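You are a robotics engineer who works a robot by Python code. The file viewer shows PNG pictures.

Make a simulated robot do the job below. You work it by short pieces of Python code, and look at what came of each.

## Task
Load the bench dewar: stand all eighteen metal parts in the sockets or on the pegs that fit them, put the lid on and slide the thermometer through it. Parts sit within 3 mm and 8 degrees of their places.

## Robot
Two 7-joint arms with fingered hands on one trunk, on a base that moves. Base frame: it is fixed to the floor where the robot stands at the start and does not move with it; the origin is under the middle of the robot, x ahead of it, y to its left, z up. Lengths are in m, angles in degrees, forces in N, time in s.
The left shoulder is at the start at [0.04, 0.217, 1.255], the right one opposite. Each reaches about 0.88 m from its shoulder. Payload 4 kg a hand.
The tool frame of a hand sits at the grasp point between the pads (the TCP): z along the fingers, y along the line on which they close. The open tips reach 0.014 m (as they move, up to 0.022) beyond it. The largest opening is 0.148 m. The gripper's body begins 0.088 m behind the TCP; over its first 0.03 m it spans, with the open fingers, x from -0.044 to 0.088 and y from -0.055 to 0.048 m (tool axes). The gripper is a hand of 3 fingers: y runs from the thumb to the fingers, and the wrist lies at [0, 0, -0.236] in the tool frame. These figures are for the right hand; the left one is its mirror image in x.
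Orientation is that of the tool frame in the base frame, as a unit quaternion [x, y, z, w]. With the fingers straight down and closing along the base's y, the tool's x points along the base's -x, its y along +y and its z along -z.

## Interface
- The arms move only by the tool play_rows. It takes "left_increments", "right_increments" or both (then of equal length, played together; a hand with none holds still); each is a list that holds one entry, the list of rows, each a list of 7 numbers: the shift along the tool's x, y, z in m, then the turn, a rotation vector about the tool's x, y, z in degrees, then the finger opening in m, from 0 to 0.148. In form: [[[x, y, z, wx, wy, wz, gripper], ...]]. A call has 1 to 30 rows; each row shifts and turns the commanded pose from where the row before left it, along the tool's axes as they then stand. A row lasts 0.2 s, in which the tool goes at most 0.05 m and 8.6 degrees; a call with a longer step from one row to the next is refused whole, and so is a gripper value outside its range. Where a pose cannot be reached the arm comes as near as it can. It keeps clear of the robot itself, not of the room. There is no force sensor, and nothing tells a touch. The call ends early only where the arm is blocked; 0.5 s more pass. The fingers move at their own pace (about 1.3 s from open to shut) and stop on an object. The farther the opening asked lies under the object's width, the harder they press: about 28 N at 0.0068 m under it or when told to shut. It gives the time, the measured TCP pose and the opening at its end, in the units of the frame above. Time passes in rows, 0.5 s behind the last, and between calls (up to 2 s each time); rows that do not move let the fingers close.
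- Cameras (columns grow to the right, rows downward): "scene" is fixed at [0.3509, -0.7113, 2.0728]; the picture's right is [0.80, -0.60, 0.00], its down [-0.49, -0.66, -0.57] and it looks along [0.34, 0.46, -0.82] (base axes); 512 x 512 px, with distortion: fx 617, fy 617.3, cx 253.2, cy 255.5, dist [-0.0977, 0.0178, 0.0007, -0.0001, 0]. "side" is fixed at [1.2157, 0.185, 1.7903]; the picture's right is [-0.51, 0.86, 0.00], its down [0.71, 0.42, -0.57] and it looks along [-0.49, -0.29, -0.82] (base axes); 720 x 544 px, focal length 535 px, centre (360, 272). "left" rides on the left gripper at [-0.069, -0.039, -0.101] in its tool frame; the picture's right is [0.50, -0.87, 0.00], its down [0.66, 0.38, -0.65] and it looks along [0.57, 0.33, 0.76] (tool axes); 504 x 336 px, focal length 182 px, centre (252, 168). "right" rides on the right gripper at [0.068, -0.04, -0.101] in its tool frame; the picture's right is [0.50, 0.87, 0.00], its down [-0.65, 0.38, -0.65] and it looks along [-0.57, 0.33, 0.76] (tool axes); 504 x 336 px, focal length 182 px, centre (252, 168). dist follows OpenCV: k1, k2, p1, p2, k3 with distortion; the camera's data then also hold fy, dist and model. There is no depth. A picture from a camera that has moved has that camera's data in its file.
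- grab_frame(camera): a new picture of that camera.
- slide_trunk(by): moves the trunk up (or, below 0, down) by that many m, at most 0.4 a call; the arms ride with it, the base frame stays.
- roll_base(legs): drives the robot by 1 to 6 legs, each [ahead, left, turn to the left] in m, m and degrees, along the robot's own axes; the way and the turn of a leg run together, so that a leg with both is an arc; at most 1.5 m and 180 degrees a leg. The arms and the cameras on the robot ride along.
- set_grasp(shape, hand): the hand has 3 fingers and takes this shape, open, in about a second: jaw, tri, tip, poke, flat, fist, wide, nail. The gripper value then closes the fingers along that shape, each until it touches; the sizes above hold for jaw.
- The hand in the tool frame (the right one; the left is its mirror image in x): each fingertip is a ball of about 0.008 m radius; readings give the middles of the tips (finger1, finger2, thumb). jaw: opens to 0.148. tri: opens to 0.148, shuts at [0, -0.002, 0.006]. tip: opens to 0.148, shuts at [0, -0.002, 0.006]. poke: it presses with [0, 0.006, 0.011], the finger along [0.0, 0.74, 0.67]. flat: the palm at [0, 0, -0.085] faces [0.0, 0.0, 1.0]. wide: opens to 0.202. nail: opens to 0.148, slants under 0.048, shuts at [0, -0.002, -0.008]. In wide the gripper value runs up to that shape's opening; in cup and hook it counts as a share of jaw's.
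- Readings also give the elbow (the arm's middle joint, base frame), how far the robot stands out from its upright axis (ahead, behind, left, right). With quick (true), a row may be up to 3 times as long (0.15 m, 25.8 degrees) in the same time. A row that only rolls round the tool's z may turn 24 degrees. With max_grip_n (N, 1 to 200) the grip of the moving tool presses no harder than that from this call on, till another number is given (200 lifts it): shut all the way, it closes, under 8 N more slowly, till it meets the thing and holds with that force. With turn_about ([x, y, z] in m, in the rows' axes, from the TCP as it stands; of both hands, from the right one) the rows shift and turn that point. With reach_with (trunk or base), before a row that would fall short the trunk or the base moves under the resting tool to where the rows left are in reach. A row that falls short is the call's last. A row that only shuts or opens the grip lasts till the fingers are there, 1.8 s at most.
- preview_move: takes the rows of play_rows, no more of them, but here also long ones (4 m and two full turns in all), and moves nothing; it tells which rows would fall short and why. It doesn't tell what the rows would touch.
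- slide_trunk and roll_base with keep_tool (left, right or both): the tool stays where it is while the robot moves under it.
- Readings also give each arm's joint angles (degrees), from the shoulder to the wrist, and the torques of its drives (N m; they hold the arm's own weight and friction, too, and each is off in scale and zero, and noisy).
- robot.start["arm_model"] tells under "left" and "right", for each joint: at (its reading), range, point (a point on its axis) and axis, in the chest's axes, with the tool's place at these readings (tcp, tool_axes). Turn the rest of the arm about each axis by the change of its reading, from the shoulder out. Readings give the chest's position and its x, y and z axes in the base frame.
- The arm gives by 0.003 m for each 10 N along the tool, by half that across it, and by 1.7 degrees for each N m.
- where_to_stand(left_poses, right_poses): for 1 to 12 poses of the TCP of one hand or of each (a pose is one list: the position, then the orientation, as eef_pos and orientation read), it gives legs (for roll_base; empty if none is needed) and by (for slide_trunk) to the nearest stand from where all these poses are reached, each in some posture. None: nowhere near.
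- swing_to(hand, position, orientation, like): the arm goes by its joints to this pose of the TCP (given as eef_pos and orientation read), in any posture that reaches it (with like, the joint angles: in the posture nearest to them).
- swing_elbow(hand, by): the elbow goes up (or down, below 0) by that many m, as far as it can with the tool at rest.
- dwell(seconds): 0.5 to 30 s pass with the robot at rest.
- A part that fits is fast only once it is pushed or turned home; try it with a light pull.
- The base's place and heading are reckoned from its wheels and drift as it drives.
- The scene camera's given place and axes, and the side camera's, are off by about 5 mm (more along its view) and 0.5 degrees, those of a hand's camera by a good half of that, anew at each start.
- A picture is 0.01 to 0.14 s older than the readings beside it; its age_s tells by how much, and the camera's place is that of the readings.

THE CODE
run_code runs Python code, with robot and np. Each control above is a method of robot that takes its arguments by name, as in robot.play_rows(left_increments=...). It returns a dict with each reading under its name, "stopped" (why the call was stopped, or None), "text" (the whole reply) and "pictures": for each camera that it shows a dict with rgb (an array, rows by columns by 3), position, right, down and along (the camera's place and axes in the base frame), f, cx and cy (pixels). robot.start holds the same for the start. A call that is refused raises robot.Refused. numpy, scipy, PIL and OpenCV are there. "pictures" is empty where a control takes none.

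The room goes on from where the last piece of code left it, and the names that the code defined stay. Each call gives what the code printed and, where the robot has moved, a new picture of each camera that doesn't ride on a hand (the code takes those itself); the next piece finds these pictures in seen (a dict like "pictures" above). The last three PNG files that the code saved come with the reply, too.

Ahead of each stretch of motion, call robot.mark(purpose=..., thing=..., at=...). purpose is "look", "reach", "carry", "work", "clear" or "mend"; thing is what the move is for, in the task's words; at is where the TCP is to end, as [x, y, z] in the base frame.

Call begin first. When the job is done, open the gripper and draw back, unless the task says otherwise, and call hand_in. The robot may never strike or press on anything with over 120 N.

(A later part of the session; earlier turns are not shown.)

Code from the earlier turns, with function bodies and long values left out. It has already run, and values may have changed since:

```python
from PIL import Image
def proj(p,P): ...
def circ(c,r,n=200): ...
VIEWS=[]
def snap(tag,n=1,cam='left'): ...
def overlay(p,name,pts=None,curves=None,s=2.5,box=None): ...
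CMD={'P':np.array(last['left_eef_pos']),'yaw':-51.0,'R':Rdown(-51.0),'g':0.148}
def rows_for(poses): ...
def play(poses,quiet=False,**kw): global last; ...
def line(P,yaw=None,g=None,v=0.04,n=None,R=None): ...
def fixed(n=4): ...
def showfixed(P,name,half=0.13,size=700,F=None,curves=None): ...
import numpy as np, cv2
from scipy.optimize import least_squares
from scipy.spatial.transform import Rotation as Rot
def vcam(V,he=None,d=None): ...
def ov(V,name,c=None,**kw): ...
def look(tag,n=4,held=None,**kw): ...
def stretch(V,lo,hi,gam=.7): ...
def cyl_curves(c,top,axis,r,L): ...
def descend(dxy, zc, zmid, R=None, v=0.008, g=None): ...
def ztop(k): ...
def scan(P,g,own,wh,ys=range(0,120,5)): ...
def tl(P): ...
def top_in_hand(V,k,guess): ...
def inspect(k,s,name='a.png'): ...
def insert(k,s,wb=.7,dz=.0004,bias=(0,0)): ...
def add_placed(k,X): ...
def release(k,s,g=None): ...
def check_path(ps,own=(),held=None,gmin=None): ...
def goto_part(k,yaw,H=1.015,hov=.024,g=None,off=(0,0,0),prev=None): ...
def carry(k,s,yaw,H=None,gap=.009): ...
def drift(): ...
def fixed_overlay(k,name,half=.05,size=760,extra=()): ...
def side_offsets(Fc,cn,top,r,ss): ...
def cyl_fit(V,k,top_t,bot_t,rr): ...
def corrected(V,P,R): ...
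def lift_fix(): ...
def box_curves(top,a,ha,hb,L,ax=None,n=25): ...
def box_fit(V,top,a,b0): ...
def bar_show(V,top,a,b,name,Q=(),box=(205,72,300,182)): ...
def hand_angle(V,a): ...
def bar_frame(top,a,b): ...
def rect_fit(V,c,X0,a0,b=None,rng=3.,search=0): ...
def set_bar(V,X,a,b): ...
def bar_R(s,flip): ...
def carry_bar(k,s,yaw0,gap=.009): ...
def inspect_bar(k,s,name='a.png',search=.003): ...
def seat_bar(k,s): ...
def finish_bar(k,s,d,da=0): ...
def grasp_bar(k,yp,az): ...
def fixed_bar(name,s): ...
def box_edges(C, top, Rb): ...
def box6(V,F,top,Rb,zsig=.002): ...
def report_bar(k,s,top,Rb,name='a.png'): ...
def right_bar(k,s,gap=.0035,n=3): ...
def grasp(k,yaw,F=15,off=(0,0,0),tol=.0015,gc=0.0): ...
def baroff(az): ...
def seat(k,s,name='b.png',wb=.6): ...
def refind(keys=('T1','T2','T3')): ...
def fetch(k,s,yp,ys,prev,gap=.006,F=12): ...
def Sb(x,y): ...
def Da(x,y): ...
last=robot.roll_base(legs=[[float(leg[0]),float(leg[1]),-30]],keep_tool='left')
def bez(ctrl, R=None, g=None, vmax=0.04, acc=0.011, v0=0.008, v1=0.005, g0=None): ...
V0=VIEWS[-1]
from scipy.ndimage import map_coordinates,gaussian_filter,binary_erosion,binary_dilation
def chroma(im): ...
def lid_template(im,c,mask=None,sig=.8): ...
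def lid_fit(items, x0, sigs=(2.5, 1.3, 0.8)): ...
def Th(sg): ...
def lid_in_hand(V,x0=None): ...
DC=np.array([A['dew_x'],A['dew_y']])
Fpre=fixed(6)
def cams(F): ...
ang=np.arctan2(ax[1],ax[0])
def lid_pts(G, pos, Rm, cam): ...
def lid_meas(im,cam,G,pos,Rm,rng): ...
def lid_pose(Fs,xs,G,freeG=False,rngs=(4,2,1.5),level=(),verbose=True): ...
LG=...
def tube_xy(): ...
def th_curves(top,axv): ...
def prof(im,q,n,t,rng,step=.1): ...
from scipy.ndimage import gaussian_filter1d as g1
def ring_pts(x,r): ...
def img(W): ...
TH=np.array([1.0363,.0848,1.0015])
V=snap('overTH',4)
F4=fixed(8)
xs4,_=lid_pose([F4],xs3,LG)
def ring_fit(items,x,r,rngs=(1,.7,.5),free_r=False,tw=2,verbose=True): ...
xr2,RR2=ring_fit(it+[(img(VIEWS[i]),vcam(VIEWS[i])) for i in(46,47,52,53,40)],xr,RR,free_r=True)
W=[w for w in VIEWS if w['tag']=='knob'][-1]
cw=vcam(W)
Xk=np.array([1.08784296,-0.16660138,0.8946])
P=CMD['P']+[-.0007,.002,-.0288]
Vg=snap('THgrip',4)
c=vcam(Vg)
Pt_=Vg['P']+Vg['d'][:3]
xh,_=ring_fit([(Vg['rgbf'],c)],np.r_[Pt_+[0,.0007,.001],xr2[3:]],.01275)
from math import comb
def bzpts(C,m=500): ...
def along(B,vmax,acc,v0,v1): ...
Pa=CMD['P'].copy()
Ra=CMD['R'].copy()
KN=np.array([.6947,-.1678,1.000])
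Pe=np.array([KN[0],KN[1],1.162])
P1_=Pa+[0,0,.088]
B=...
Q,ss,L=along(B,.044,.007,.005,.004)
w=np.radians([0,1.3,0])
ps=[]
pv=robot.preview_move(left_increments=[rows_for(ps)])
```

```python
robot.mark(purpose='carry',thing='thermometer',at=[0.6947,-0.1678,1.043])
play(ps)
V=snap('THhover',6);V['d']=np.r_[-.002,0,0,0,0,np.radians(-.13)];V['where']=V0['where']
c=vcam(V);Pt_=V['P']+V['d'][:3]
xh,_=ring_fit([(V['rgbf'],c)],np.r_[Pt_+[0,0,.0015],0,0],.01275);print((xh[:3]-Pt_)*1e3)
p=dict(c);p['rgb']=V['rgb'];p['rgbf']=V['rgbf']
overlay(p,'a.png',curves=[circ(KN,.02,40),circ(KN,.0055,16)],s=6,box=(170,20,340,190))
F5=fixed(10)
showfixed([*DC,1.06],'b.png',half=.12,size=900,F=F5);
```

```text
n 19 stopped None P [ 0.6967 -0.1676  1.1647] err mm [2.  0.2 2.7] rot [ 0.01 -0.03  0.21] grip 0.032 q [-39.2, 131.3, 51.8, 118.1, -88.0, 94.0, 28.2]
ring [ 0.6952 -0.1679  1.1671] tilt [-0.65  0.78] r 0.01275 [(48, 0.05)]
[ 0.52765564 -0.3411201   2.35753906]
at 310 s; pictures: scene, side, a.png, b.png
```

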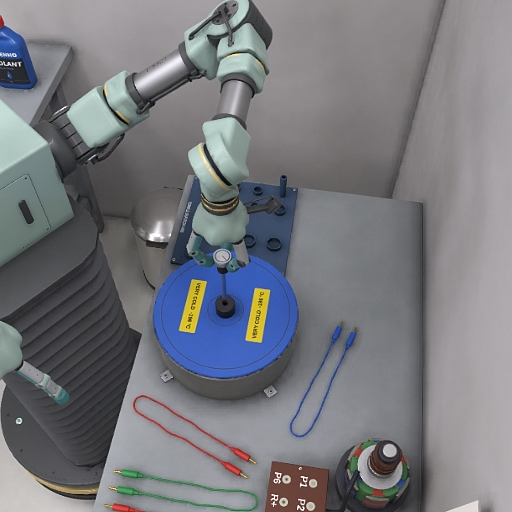

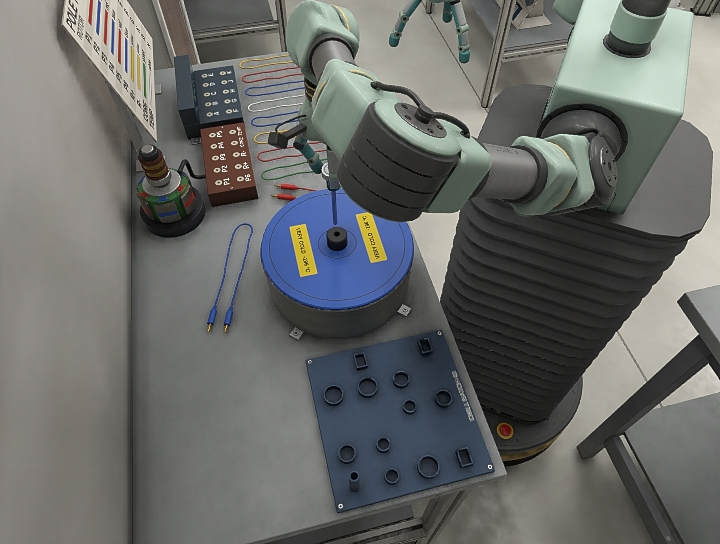

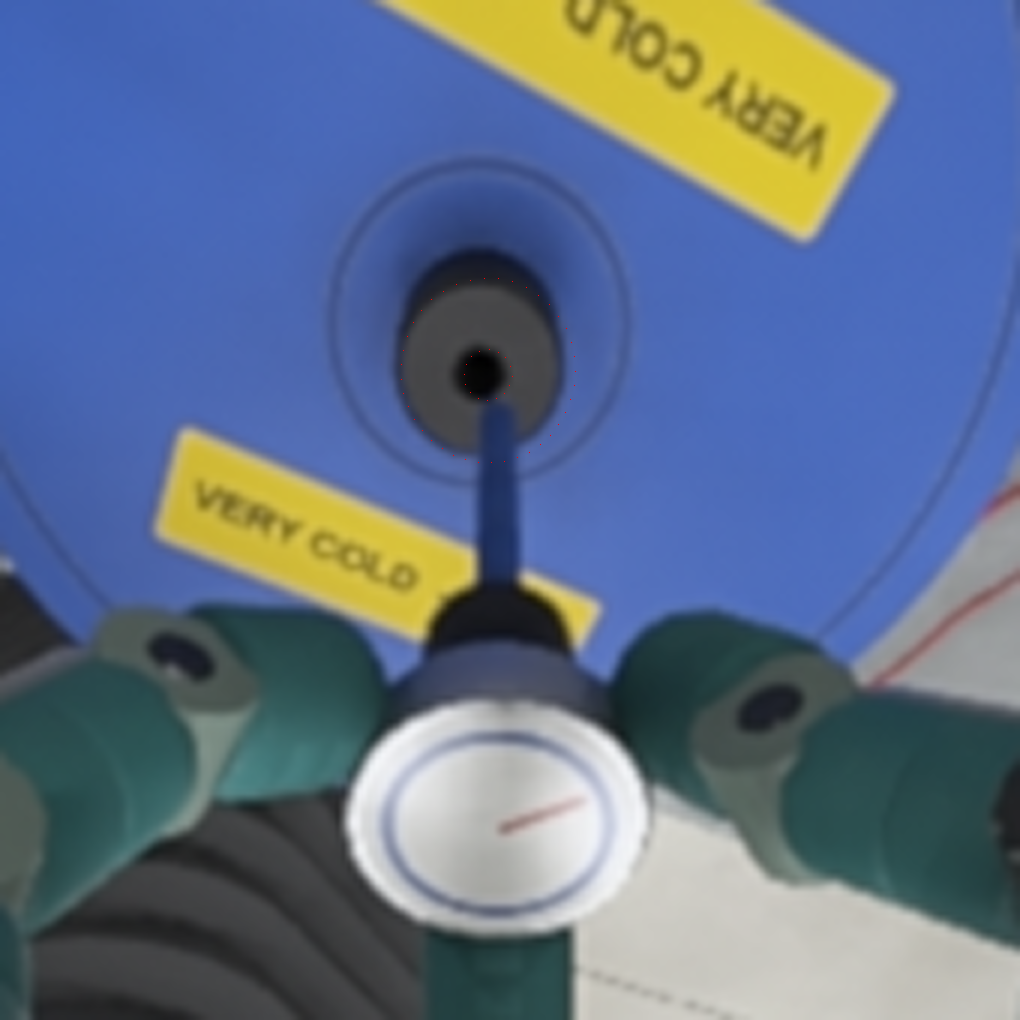

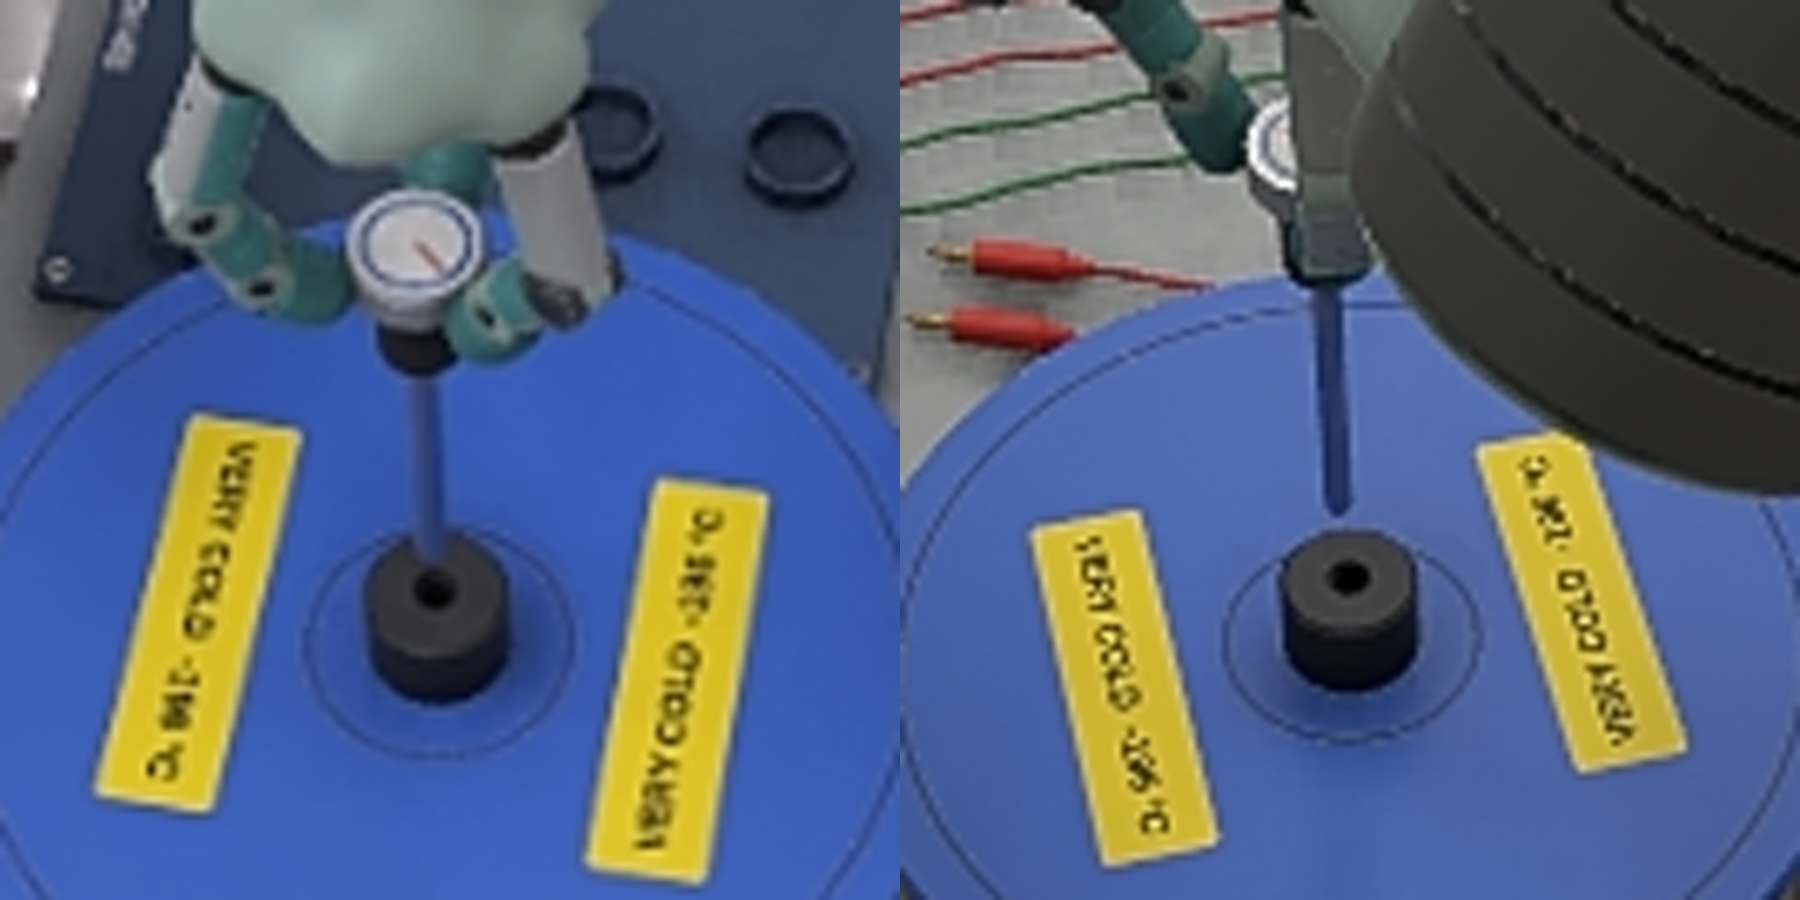

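```python
def hand_on_lid(V,x,d0):
    # true hand pose from the seated lid's markings
    Rm=Rot.from_rotvec(x[3:]).as_matrix()@Rot.from_rotvec([0,0,ang]).as_matrix();d=np.array(d0,float)
    for rng in(4,2,1.5):
        c=vcam(V,d=d);Q,n,ok,K=lid_meas(V['rgbf'],c,LG,x[:3],Rm,rng);X=lid_pts(LG,x[:3],Rm,c)[0]
        ok&=(Q[:,0]>5)&(Q[:,0]<499)&(Q[:,1]>5)&(Q[:,1]<331)
        f=lambda y:np.r_[(((proj(vcam(V,d=y),X)-Q)*n).sum(1)*np.where(K==1,.5,1))[ok],(y[3:]-d0[3:])/np.radians(.2)*.2]
        r=least_squares(f,d,loss='cauchy',f_scale=.25,x_scale=.001);d=r.x
    V['d']=d;print('hand d',(d[:3]*1e3).round(1),np.degrees(d[3:]).round(2),'n',ok.sum(),'res',round(np.median(np.abs(r.fun))*1.48,2),'true-cmd',((V['P']+d[:3]-CMD['P'])*1e3).round(1))
hand_on_lid(V,xs4[0],V['d'])
c=vcam(V);Pt_=V['P']+V['d'][:3]
xh,_=ring_fit([(V['rgbf'],c)],np.r_[Pt_+[0,0,.0015],0,0],.01275)
xs_,_=ring_fit([(F5['scene']['rgbf'],cams(F5)['scene']),(V['rgbf'],c)],xh,.01275)
def hole(im,c):
    s=np.arange(-.009,.0091,.00025);gx,gy=np.meshgrid(s,s);X=KN+np.stack([gx.ravel(),gy.ravel(),0*gx.ravel()],1);m=np.hypot(gx,gy).ravel()
    q=proj(c,X);v=map_coordinates(im.mean(2),[q[:,1],q[:,0]],order=3);bg=np.median(v[(m>.008)&(m<.0095)]);w=np.clip((bg-v)/(bg-np.percentile(v,3))-.3,0,.4)*(m<.0085)
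    return ((X-KN)[:,:2]*w[:,None]).sum(0)/w.sum()*1e3,np.sqrt(w.sum()/.4/np.pi)*.25
for nm,im,cc in[('scene',F4['scene']['rgbf'],cams(F4)['scene']),('side',F4['side']['rgbf'],cams(F4)['side']),('hand',V['rgbf'],c)]:print('hole',nm,hole(im,cc))
def stem_obs(im,c,zs,guess):
    out=[]
    for z in zs:
        Pz=np.r_[guess(z),z];v=Pz-c['position'];lat=np.cross([0,0,1],v);lat/=np.linalg.norm(lat);s=np.arange(-.012,.012,.0001)
        p=0
        for dz in(-.002,0,.002):
            q=proj(c,Pz+[0,0,dz]+s[:,None]*lat);p=p+np.stack([map_coordinates(im[...,j],[q[:,1],q[:,0]],order=3,mode='nearest') for j in range(3)],-1)/3
        g=np.linalg.norm(g1(p,4,axis=0,order=1),axis=1);a=np.argmax(np.where((s<-.0008)&(s>-.008),g,0));b=np.argmax(np.where((s>.0008)&(s<.008),g,0))
        out.append((z,Pz+lat*(s[a]+s[b])/2,(s[b]-s[a])/2,lat,np.array(c['position'])))
    return out
def stem_fit(items,x0,z0,verbose=True,top=None):
    x=np.array(x0,float)
    for it in range(3):
        O=[]
        for nm,im,c,zs in items:O+=[(nm,*o) for o in stem_obs(im,c,zs,lambda z:x[:2]+x[2:]*(z-z0))]
        O=[o for o in O if .0028<o[3]<.0052]
        def f(y):
            r=[(np.r_[y[:2]+y[2:]*(o[1]-z0),o[1]]-o[2])@o[4]*1e3 for o in O]
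            if top is not None:r+=list((y[:2]+y[2:]*(top[2]-z0)-top[:2])*1e3*2)
            return np.array(r)
        r=least_squares(f,x,loss='cauchy',f_scale=.3,x_scale=[.001,.001,.01,.01]);x=r.x
    if verbose:
        for nm,_,_,_ in items:print(nm,[(round(float(o[1]),3),round(float(o[3]*1e3),1),round(float(e),2)) for o,e in zip(O,r.fun) if o[0]==nm])
        print('axis at z0 rel hole mm',((x[:2]-KN[:2])*1e3).round(2),'slope deg',np.degrees(x[2:]).round(2))
    return x
C5=cams(F5)
items=[('scene',F5['scene']['rgbf'],C5['scene'],np.arange(1.035,1.105,.01)),('side',F5['side']['rgbf'],C5['side'],np.arange(1.033,1.105,.01)),('hand',V['rgbf'],c,np.arange(1.035,1.095,.008))]
sx=stem_fit(items,np.r_[KN[:2]+[-.001,-.003],0,.02],1.024,top=xs_[:3])
sx_=stem_fit(items,sx,1.024)
```

```text
hand d [-1.7 -2.   0.6] [ 0.09  0.3  -0.23] n 160 res 0.15 true-cmd [ 0.3 -1.8  3.3]
ring [ 0.6955 -0.17    1.1677] tilt [-0.46  1.13] r 0.01275 [(48, 0.02)]
ring [ 0.6949 -0.1697  1.1668] tilt [-0.32  1.92] r 0.01275 [(42, 0.15), (48, 0.08)]
hole scene (array([-0.33675721,  0.22650673]), np.float32(5.3635745))
hole side (array([-0.2411015 , -0.10183323]), np.float32(5.7486625))
hole hand (array([0.07739804, 0.05316955]), np.float32(5.5886703))
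scene [(1.045, 3.1, -0.05), (1.055, 3.8, -0.55), (1.065, 3.8, -0.3), (1.075, 3.7, -0.0), (1.085, 3.5, 0.15), (1.095, 3.5, 0.05), (1.105, 3.2, 0.05)]
side [(1.033, 3.8, -0.3), (1.043, 3.7, -0.1), (1.053, 3.6, 0.15), (1.063, 3.8, 0.3), (1.073, 4.1, -0.1), (1.083, 3.6, -0.4), (1.093, 3.6, -0.1), (1.103, 3.7, 0.1)]
hand [(1.043, 3.8, -0.25), (1.051, 3.5, 0.05), (1.059, 3.5, 0.15), (1.067, 3.7, 0.05), (1.075, 3.7, 0.05), (1.083, 3.7, -0.0), (1.091, 3.7, -0.0)]
axis at z0 rel hole mm [-1.81 -3.42] slope deg [0.79 0.61]
scene [(1.045, 3.1, 0.03), (1.055, 3.8, -0.51), (1.065, 3.8, -0.3), (1.075, 3.7, 0.0), (1.085, 3.6, 0.11), (1.095, 3.5, 0.07), (1.105, 3.2, -0.03)]
side [(1.033, 3.8, -0.29), (1.043, 3.7, -0.09), (1.053, 3.6, 0.16), (1.063, 3.8, 0.3), (1.073, 4.1, -0.1), (1.083, 3.6, -0.41), (1.093, 3.5, -0.06), (1.103, 3.6, 0.14)]
hand [(1.043, 3.8, -0.17), (1.051, 3.5, 0.14), (1.059, 3.5, 0.14), (1.067, 3.7, 0.04), (1.075, 3.7, 0.05), (1.083, 3.7, -0.1), (1.091, 3.7, -0.05)]
axis at z0 rel hole mm [-1.89 -3.45] slope deg [0.9  0.66]
at 310 s; pictures: none, as the robot has not moved
```

```python
s_=(sx+sx_)/2;HO=KN[:2]+[-.00015,.00005]
Pa=CMD['P'].copy();Ra=CMD['R'].copy();w=np.array([s_[3],-s_[2],0]);sh=np.r_[HO-(s_[:2]+s_[2:]*(Pt_[2]-1.024)),0];print(sh,np.degrees(w))
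ps=[(Pa+sh*f+[0,0,-.019*h],Rot.from_rotvec(w*f).as_matrix()@Ra,0.0) for f,h in[(.5,.2),(.9,.55),(1,.85),(1,1)]]
print(robot.preview_move(left_increments=[rows_for(ps+[(ps[-1][0]-[0,0,.105],ps[-1][1],0.0)])])['text'])
play(ps)
V6=snap('THtip',6);V6['where']=V0['where'];hand_on_lid(V6,xs4[0],V['d'])
c=vcam(V6);Pt_=V6['P']+V6['d'][:3];F6=fixed(10);C6=cams(F6)
xs_,_=ring_fit([(F6['scene']['rgbf'],C6['scene']),(V6['rgbf'],c)],np.r_[Pt_+[0,0,.002],0,0],.01275)
items=[('scene',F6['scene']['rgbf'],C6['scene'],np.arange(1.018,1.085,.008)),('side',F6['side']['rgbf'],C6['side'],np.arange(1.015,1.085,.008)),('hand',V6['rgbf'],c,np.arange(1.016,1.075,.007))]
sx=stem_fit(items,np.r_[KN[:2],0,0],1.0,top=xs_[:3])
p=dict(c);p['rgb']=V6['rgb'];p['rgbf']=V6['rgbf']
overlay(p,'a.png',curves=[circ(KN,.02,40)],s=6,box=(170,20,340,190))
showfixed([*DC,1.04],'b.png',half=.09,size=800,F=F6);
```

```text
[-0.0003944   0.00192186  0.        ] [ 0.63412849 -0.8491052   0.        ]
every row is in reach
left fingertips at the last pose, as now bent (base frame): [[0.714, -0.151, 1.034], [0.675, -0.158, 1.035], [0.7, -0.188, 1.035]]
n 4 stopped None P [ 0.6954 -0.1652  1.1447] err mm [1.1 0.7 1.7] rot [ 0.02 -0.05  0.2 ] grip 0.0322 q [-40.9, 131.5, 50.8, 120.1, -89.4, 91.5, 31.0]
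hand d [-0.8 -2.4  0.7] [ 0.07  0.36 -0.17] n 149 res 0.14 true-cmd [ 0.3 -1.7  2.4]
ring [ 0.6943 -0.1676  1.1468] tilt [-0.1   1.13] r 0.01275 [(41, 0.31), (48, 0.07)]
scene [(1.018, 3.3, -0.87), (1.026, 4.2, -1.12), (1.034, 2.9, 0.23), (1.042, 3.6, -0.16), (1.05, 3.8, -0.21), (1.058, 3.7, -0.06), (1.066, 3.8, 0.09), (1.074, 3.8, -0.36), (1.082, 3.9, -0.36)]
side [(1.015, 3.7, -0.83), (1.023, 3.7, -0.53), (1.031, 3.7, -0.39), (1.039, 3.7, -0.19), (1.047, 3.6, 0.06), (1.055, 3.7, 0.21), (1.063, 4.0, -0.04), (1.071, 4.3, -0.09), (1.079, 3.9, -0.29)]
hand [(1.016, 4.1, 0.05), (1.023, 3.9, 0.1), (1.03, 3.6, 0.2), (1.037, 3.5, 0.15), (1.044, 3.9, -0.1), (1.051, 3.7, -0.1), (1.058, 3.6, -0.1), (1.065, 3.6, -0.05), (1.072, 3.7, 0.1)]
axis at z0 rel hole mm [-0.09 -0.38] slope deg [-0.14  0.22]
at 311 s; pictures: scene, side, a.png, b.png
```

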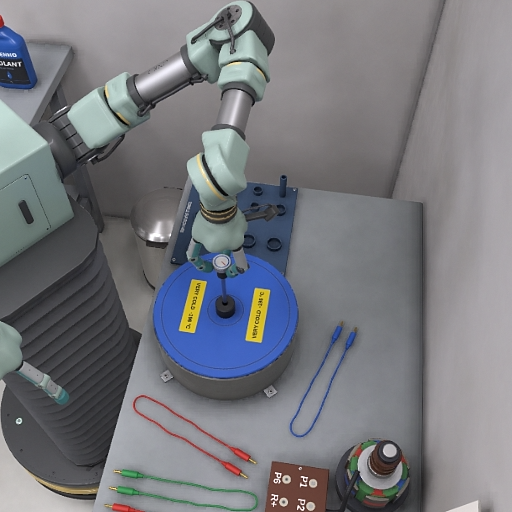

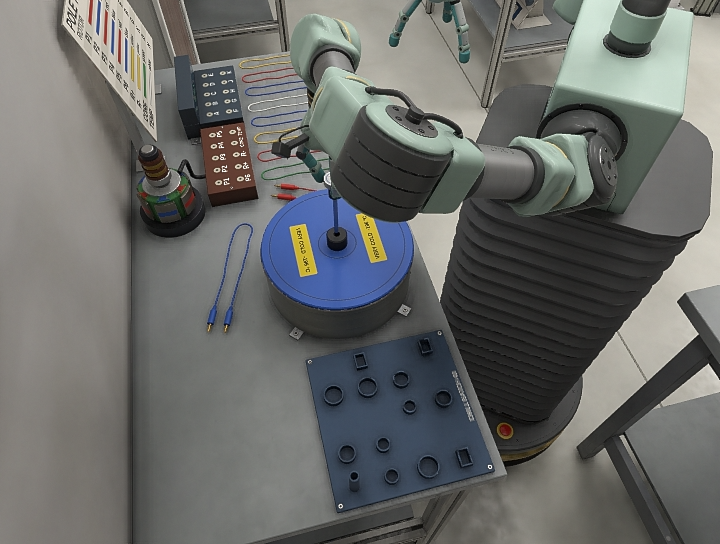

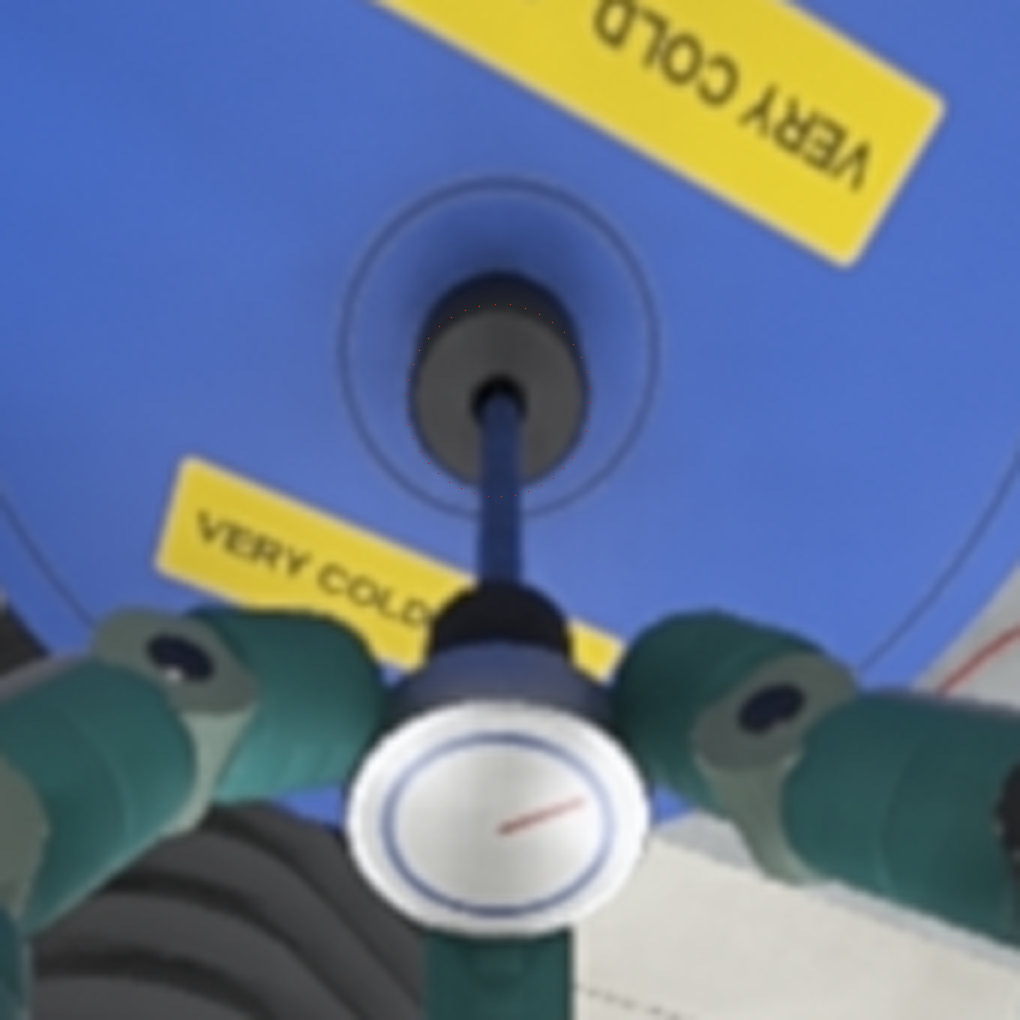

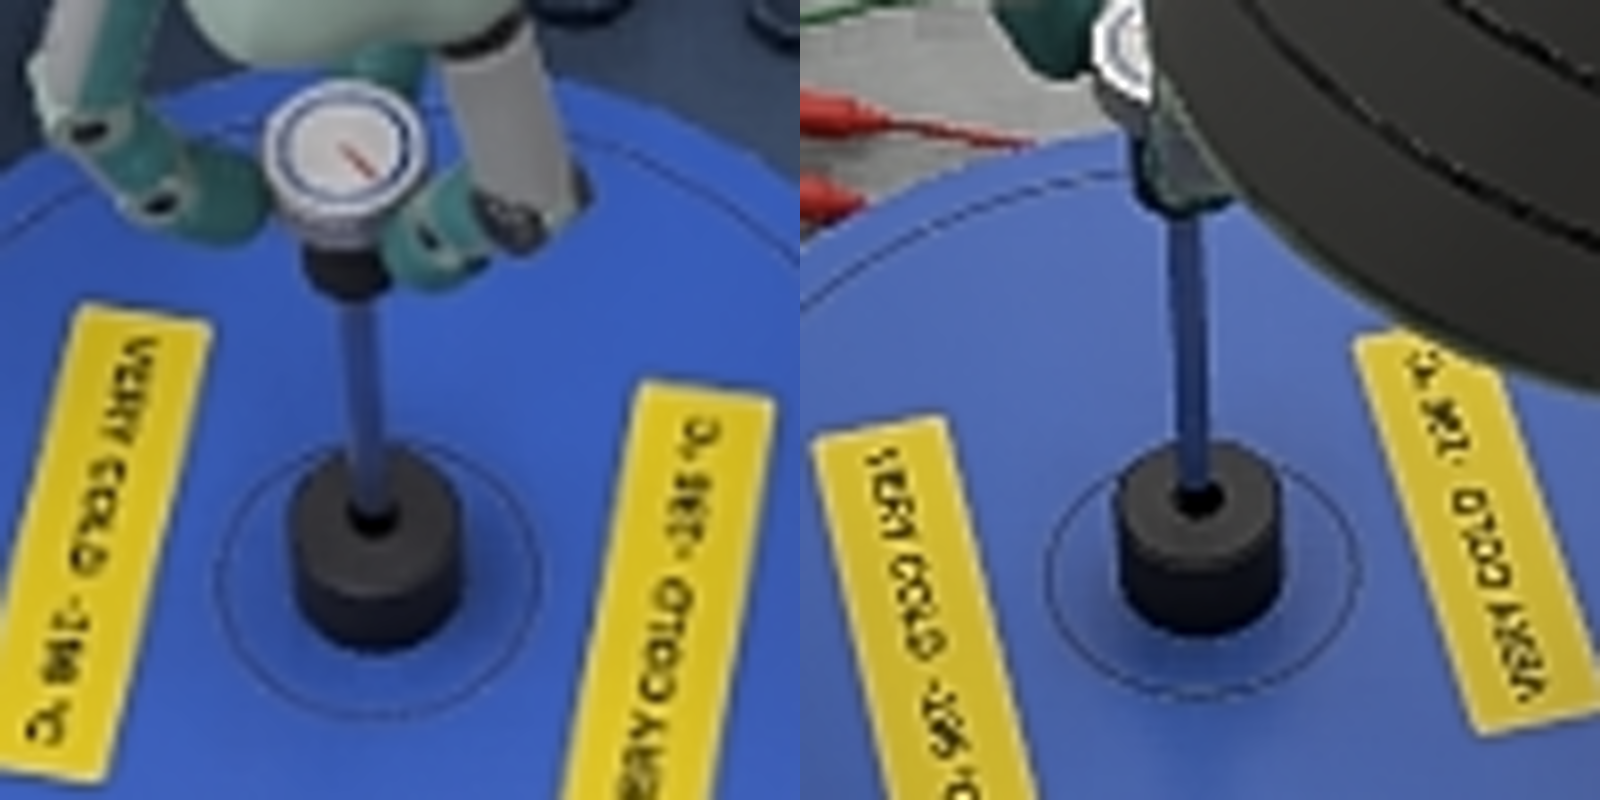

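```python
robot.mark(purpose='work',thing='thermometer (slide through the lid)',at=[0.6947,-0.1678,1.043])
Pa=CMD['P'].copy();Ra=CMD['R'].copy()
dz=np.cumsum([.003,.004,.005,.007,.010,.013,.014,.014,.012,.009,.006,.003]);print(dz[-1])
ps=[(Pa+[0,.0002,-z],Ra,0.0) for z in dz]
play(ps)
V7=snap('THin',6);V7['where']=V0['where'];hand_on_lid(V7,xs4[0],V6['d'])
c=vcam(V7);Pt_=V7['P']+V7['d'][:3];F7=fixed(10);C7=cams(F7)
xs_,_=ring_fit([(V7['rgbf'],c)],np.r_[Pt_+[0,0,.002],0,0],.01275);print((xs_[:3]-Pt_)*1e3)
p=dict(c);p['rgb']=V7['rgb'];p['rgbf']=np.clip(V7['rgbf'],0,255)
overlay(p,'a.png',curves=[circ(KN,.02,40)],s=6,box=(170,20,340,190))
showfixed([*DC,1.02],'b.png',half=.07,size=800,F=F7);
```

```text
0.09999999999999999
n 12 stopped None P [ 0.6958 -0.1663  1.046 ] err mm [ 1.5 -0.6  3. ] rot [ 0.02 -0.05  0.2 ] grip 0.0322 q [-53.0, 130.8, 47.4, 125.0, -98.9, 78.9, 42.6]
hand d [-1.7 -0.6  0.8] [-0.14  0.22 -0.32] n 163 res 0.15 true-cmd [-0.2 -1.2  3.8]
ring [ 0.6944 -0.1671  1.049 ] tilt [-0.32 -0.  ] r 0.01275 [(48, 0.04)]
[ 0.22885525 -0.22930386  2.21088909]
at 314 s; pictures: scene, side, a.png, b.png
```

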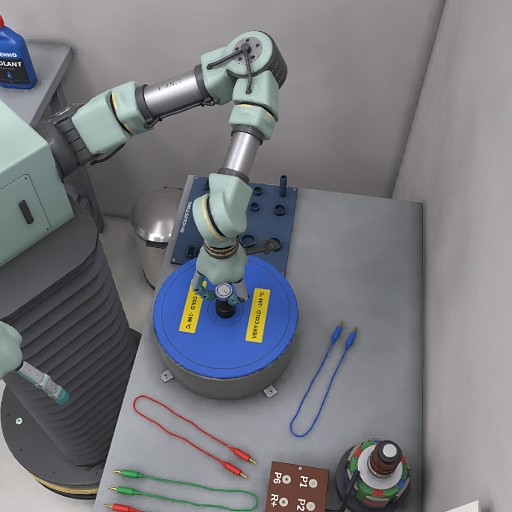

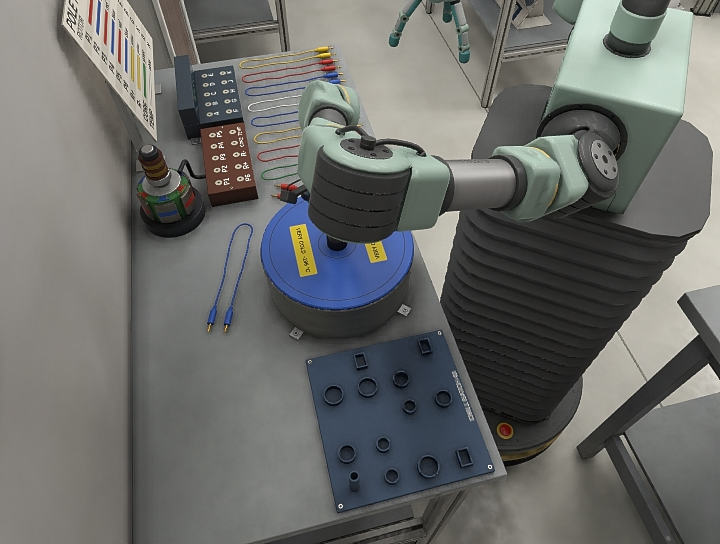

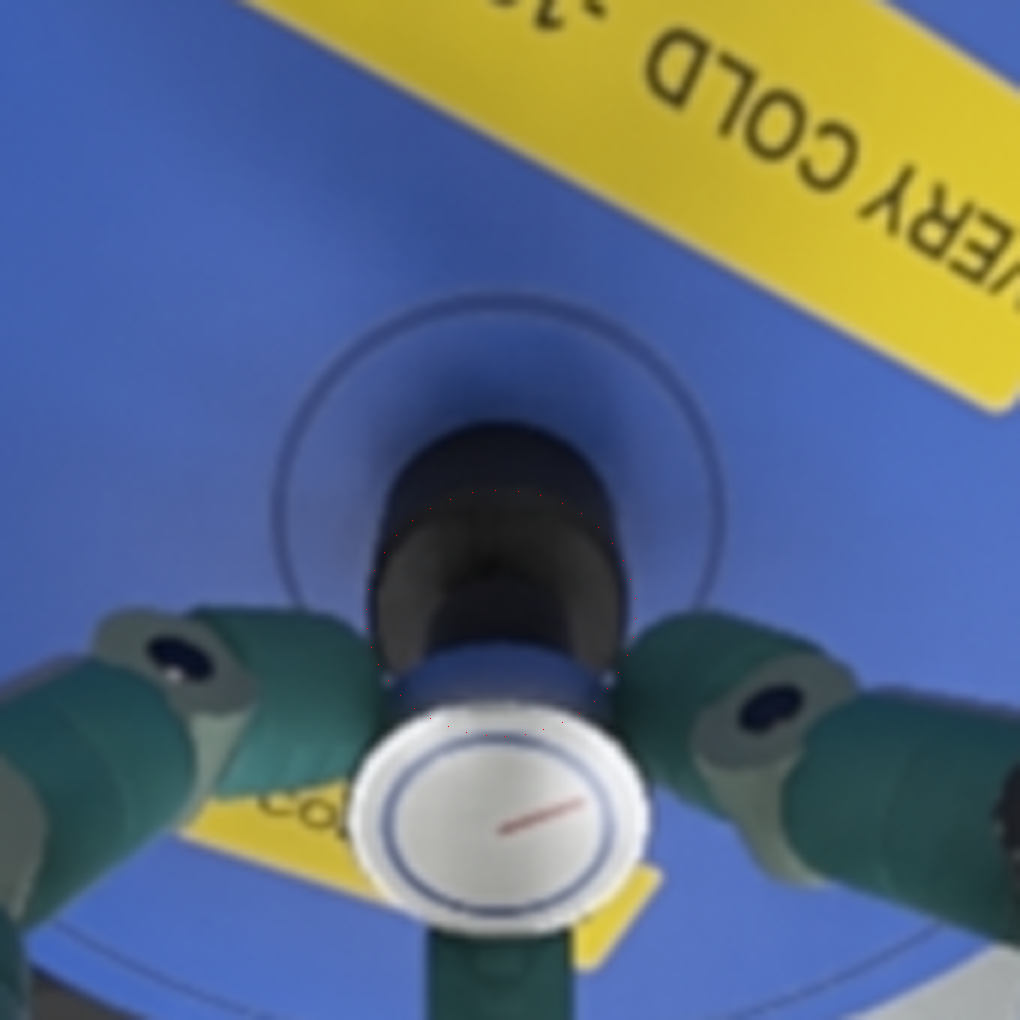

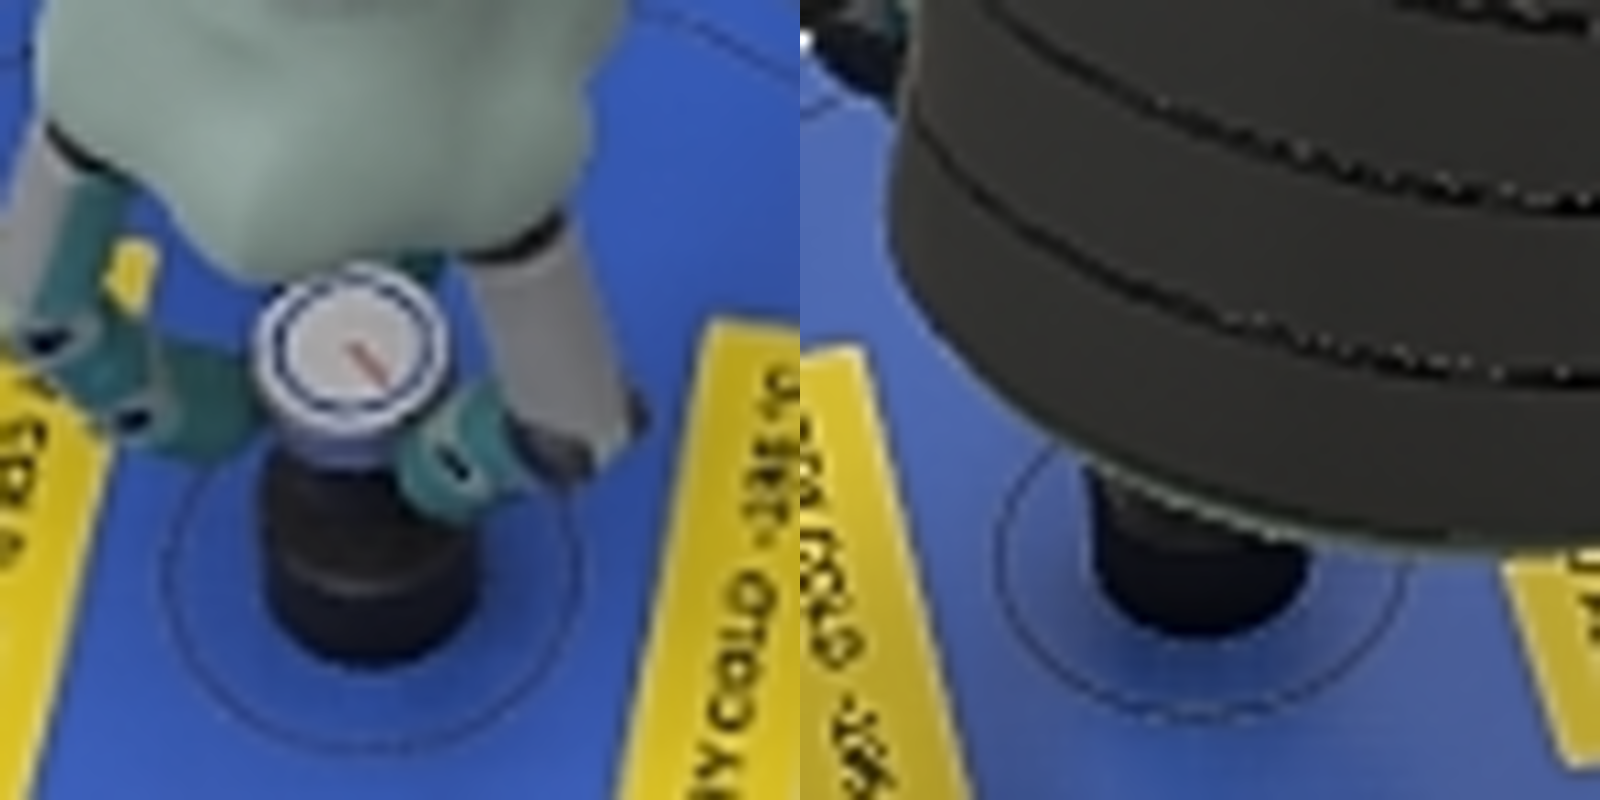

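```python
Pa=CMD['P'].copy();Ra=CMD['R'].copy()
ps=[(Pa+np.array([.0002,-.0004,-.0062])*f,Ra,0.0) for f in(.45,.8,1)]
play(ps)
V8=snap('THset',6);V8['where']=V0['where'];hand_on_lid(V8,xs4[0],V7['d'])
c=vcam(V8);Pt_=V8['P']+V8['d'][:3]
xs8,_=ring_fit([(V8['rgbf'],c)],np.r_[Pt_+[0,0,.002],0,0],.01275);print((xs8[:3]-Pt_)*1e3)
print(last['left_joint torques'])
```

```text
n 3 stopped None P [ 0.6956 -0.1656  1.0411] err mm [1.1 0.5 4.3] rot [ 0.14 -0.04  0.2 ] grip 0.0322 q [-53.9, 131.0, 47.2, 124.9, -99.4, 78.1, 43.3]
hand d [-1.6 -1.9 -0.8] [-0.21  0.2  -0.25] n 170 res 0.16 true-cmd [-0.5 -1.5  3.5]
ring [ 0.6942 -0.1677  1.0427] tilt [-0.02 -0.41] r 0.01275 [(48, 0.06)]
[ 0.20382783 -0.2130504   2.36917969]
[12.47, 5.9, 4.46, -1.28, 0.04, -0.26, -0.42]
at 315 s; pictures: scene, side
```

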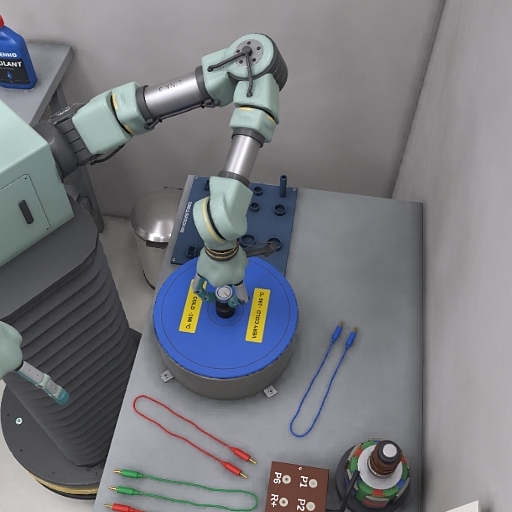

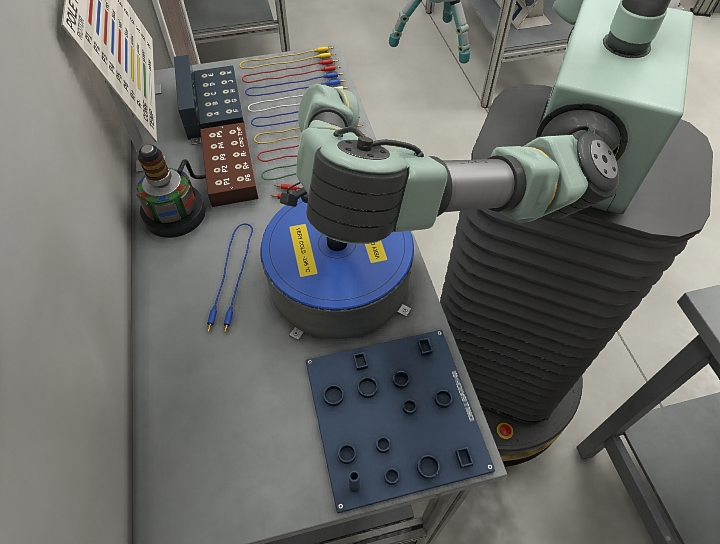

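```python
from scipy.optimize import brentq
def collar(im,c,top):
    v=np.array(c['position'])[:2]-top[:2];v/=np.linalg.norm(v);lat=np.array([-v[1],v[0]])
    # radius from the silhouette
    s=np.arange(-.018,.018,.0001);Pz=top-[0,0,.036];q=proj(c,Pz+np.c_[s[:,None]*lat,0*s]);p=map_coordinates(im.sum(2),[q[:,1],q[:,0]],order=3);g=np.abs(g1(p,3,order=1))
    a=s[np.argmax(np.where(s<-.007,g,0))];b=s[np.argmax(np.where(s>.007,g,0))]
    out=[]
    for r in(.010,.011,.012):
        hs=[]
        for an in(-40,-30,0,30,40):
            e=v*np.cos(np.radians(an))+lat*np.sin(np.radians(an));h=np.arange(.032,.056,.0001);q=proj(c,np.c_[np.tile(top[:2]+r*e,(len(h),1)),top[2]-h]);p=map_coordinates(im.sum(2),[q[:,1],q[:,0]],order=3);hs.append(h[np.argmax(g1(p,4,order=1))])
        out.append((r,(np.array(hs)*1e3).round(1)))
    print('edges',round(a,4),round(b,4),out)
collar(V['rgbf'],vcam(V),np.array([.6950,-.1698,1.1670]))
collar(F5['scene']['rgbf'],C5['scene'],np.array([.6950,-.1698,1.1670]))
collar(V6['rgbf'],vcam(V6),np.array([.6943,-.1676,1.1470]))
collar(Fpre['scene']['rgbf'],cams(Fpre)['scene'],np.array([1.0364,.0846,1.001]))
for i in(46,52,53):collar(img(VIEWS[i]),vcam(VIEWS[i]),np.array([1.0370,.0846,1.001]))
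```

```text
edges -0.0173 0.0155 [(0.01, array([43.1, 42.1, 42.4, 41.7, 43. ])), (0.011, array([40.4, 40.2, 40.4, 39.2, 37.2])), (0.012, array([37.8, 38.1, 38.4, 37.5, 35.5]))]
edges -0.0117 0.0174 [(0.01, array([43.7, 44.4, 43.2, 42.5, 42.8])), (0.011, array([41.7, 42.8, 41.6, 40.9, 40.8])), (0.012, array([40.2, 41. , 40.1, 39.2, 39.3]))]
edges -0.0163 0.0162 [(0.01, array([44.5, 44.3, 44. , 43.5, 43.2])), (0.011, array([41.4, 41.9, 41.9, 41.3, 40.5])), (0.012, array([38.9, 39.3, 39.9, 38.2, 36.7]))]
edges -0.0098 0.012 [(0.01, array([41.8, 41.7, 42.4, 43. , 43.8])), (0.011, array([40.2, 40.5, 41.3, 42. , 42.3])), (0.012, array([38.3, 39.2, 40.2, 41. , 40. ]))]
edges -0.008 0.0106 [(0.01, array([45.4, 43.3, 42.2, 42. , 42.1])), (0.011, array([40.3, 43.6, 41.3, 41. , 40.9])), (0.012, array([39.8, 43. , 40.4, 40. , 39.7]))]
edges -0.0105 0.0108 [(0.01, array([42.6, 42.6, 42.9, 42.9, 42.6])), (0.011, array([41.3, 41.5, 42. , 41.7, 41.5])), (0.012, array([40.1, 40.4, 41. , 40.4, 40.5]))]
edges -0.0106 0.0152 [(0.01, array([41.6, 41.6, 41.8, 41.7, 41.9])), (0.011, array([40.7, 40.8, 41.1, 40.9, 41.5])), (0.012, array([39.7, 40. , 40.5, 40.1, 43.2]))]
at 315 s; pictures: none, as the robot has not moved
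```

```python
robot.mark(purpose='clear',thing='thermometer',at=[0.80,-0.08,1.16])
Pa=CMD['P'].copy();Ra=CMD['R'].copy()
play([(Pa+[0,0,-.0005],Ra,0.0),(Pa+[0,0,-.0005],Ra,.06)])
assert last['left_grip_width']>.052
Pa=CMD['P'].copy();Pe=np.array([.80,-.08,1.16])
B=np.vstack([np.linspace(Pa,Pa+[0,0,.03],40)[:-1],bzpts([Pa+[0,0,.03],Pa+[0,0,.10],Pe])])
Q,ss,L=along(B,.044,.011,.008,.008)
ps=[(q,Ra,.06 if s<.03 else .10) for q,s in zip(Q,ss)]
play(ps)
F9=fixed(10);C9=cams(F9)
xs9,_=lid_pose([F9],xs4,LG)
xr9,_=ring_fit([(F9[cn]['rgbf'],C9[cn]) for cn in('scene','side')],np.r_[KN[:2],1.042,0,0],.01275)
showfixed([*DC,1.0],'b.png',half=.18,size=800,F=F9)
V9=snap('end',4);Image.fromarray(cv2.resize(V9['rgbf'].astype(np.uint8),None,fx=2.5,fy=2.5,interpolation=cv2.INTER_CUBIC)).save('a.png')
```

```text
n 2 stopped None P [ 0.6974 -0.1661  1.0393] err mm [ 2.9 -0.   3. ] rot [0.01 0.06 0.32] grip 0.059 q [-54.0, 130.9, 47.0, 125.0, -99.6, 77.9, 43.4]
n 9 stopped None P [ 0.802  -0.0795  1.1606] err mm [2.  0.5 0.6] rot [0.12 0.19 0.21] grip 0.0985 q [-18.7, 110.9, 35.5, 124.5, -100.2, 110.9, 9.5]
G [0.1308 0.1468 0.007  0.051  0.084  0.0624] [('scene', 325, 0.15), ('side', 173, 0.14)]
pos [ 0.6947 -0.1679  0.9729] off dewar mm [0.26 0.45] rot [-0.05  0.02 -0.37] sd [0.04 0.05 0.09] [0.05 0.06 0.05]
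ring [ 0.6943 -0.1682  1.0428] tilt [0.21 0.02] r 0.01275 [(43, 0.05), (23, 0.03)]
at 318 s; pictures: scene, side, b.png, a.png
```

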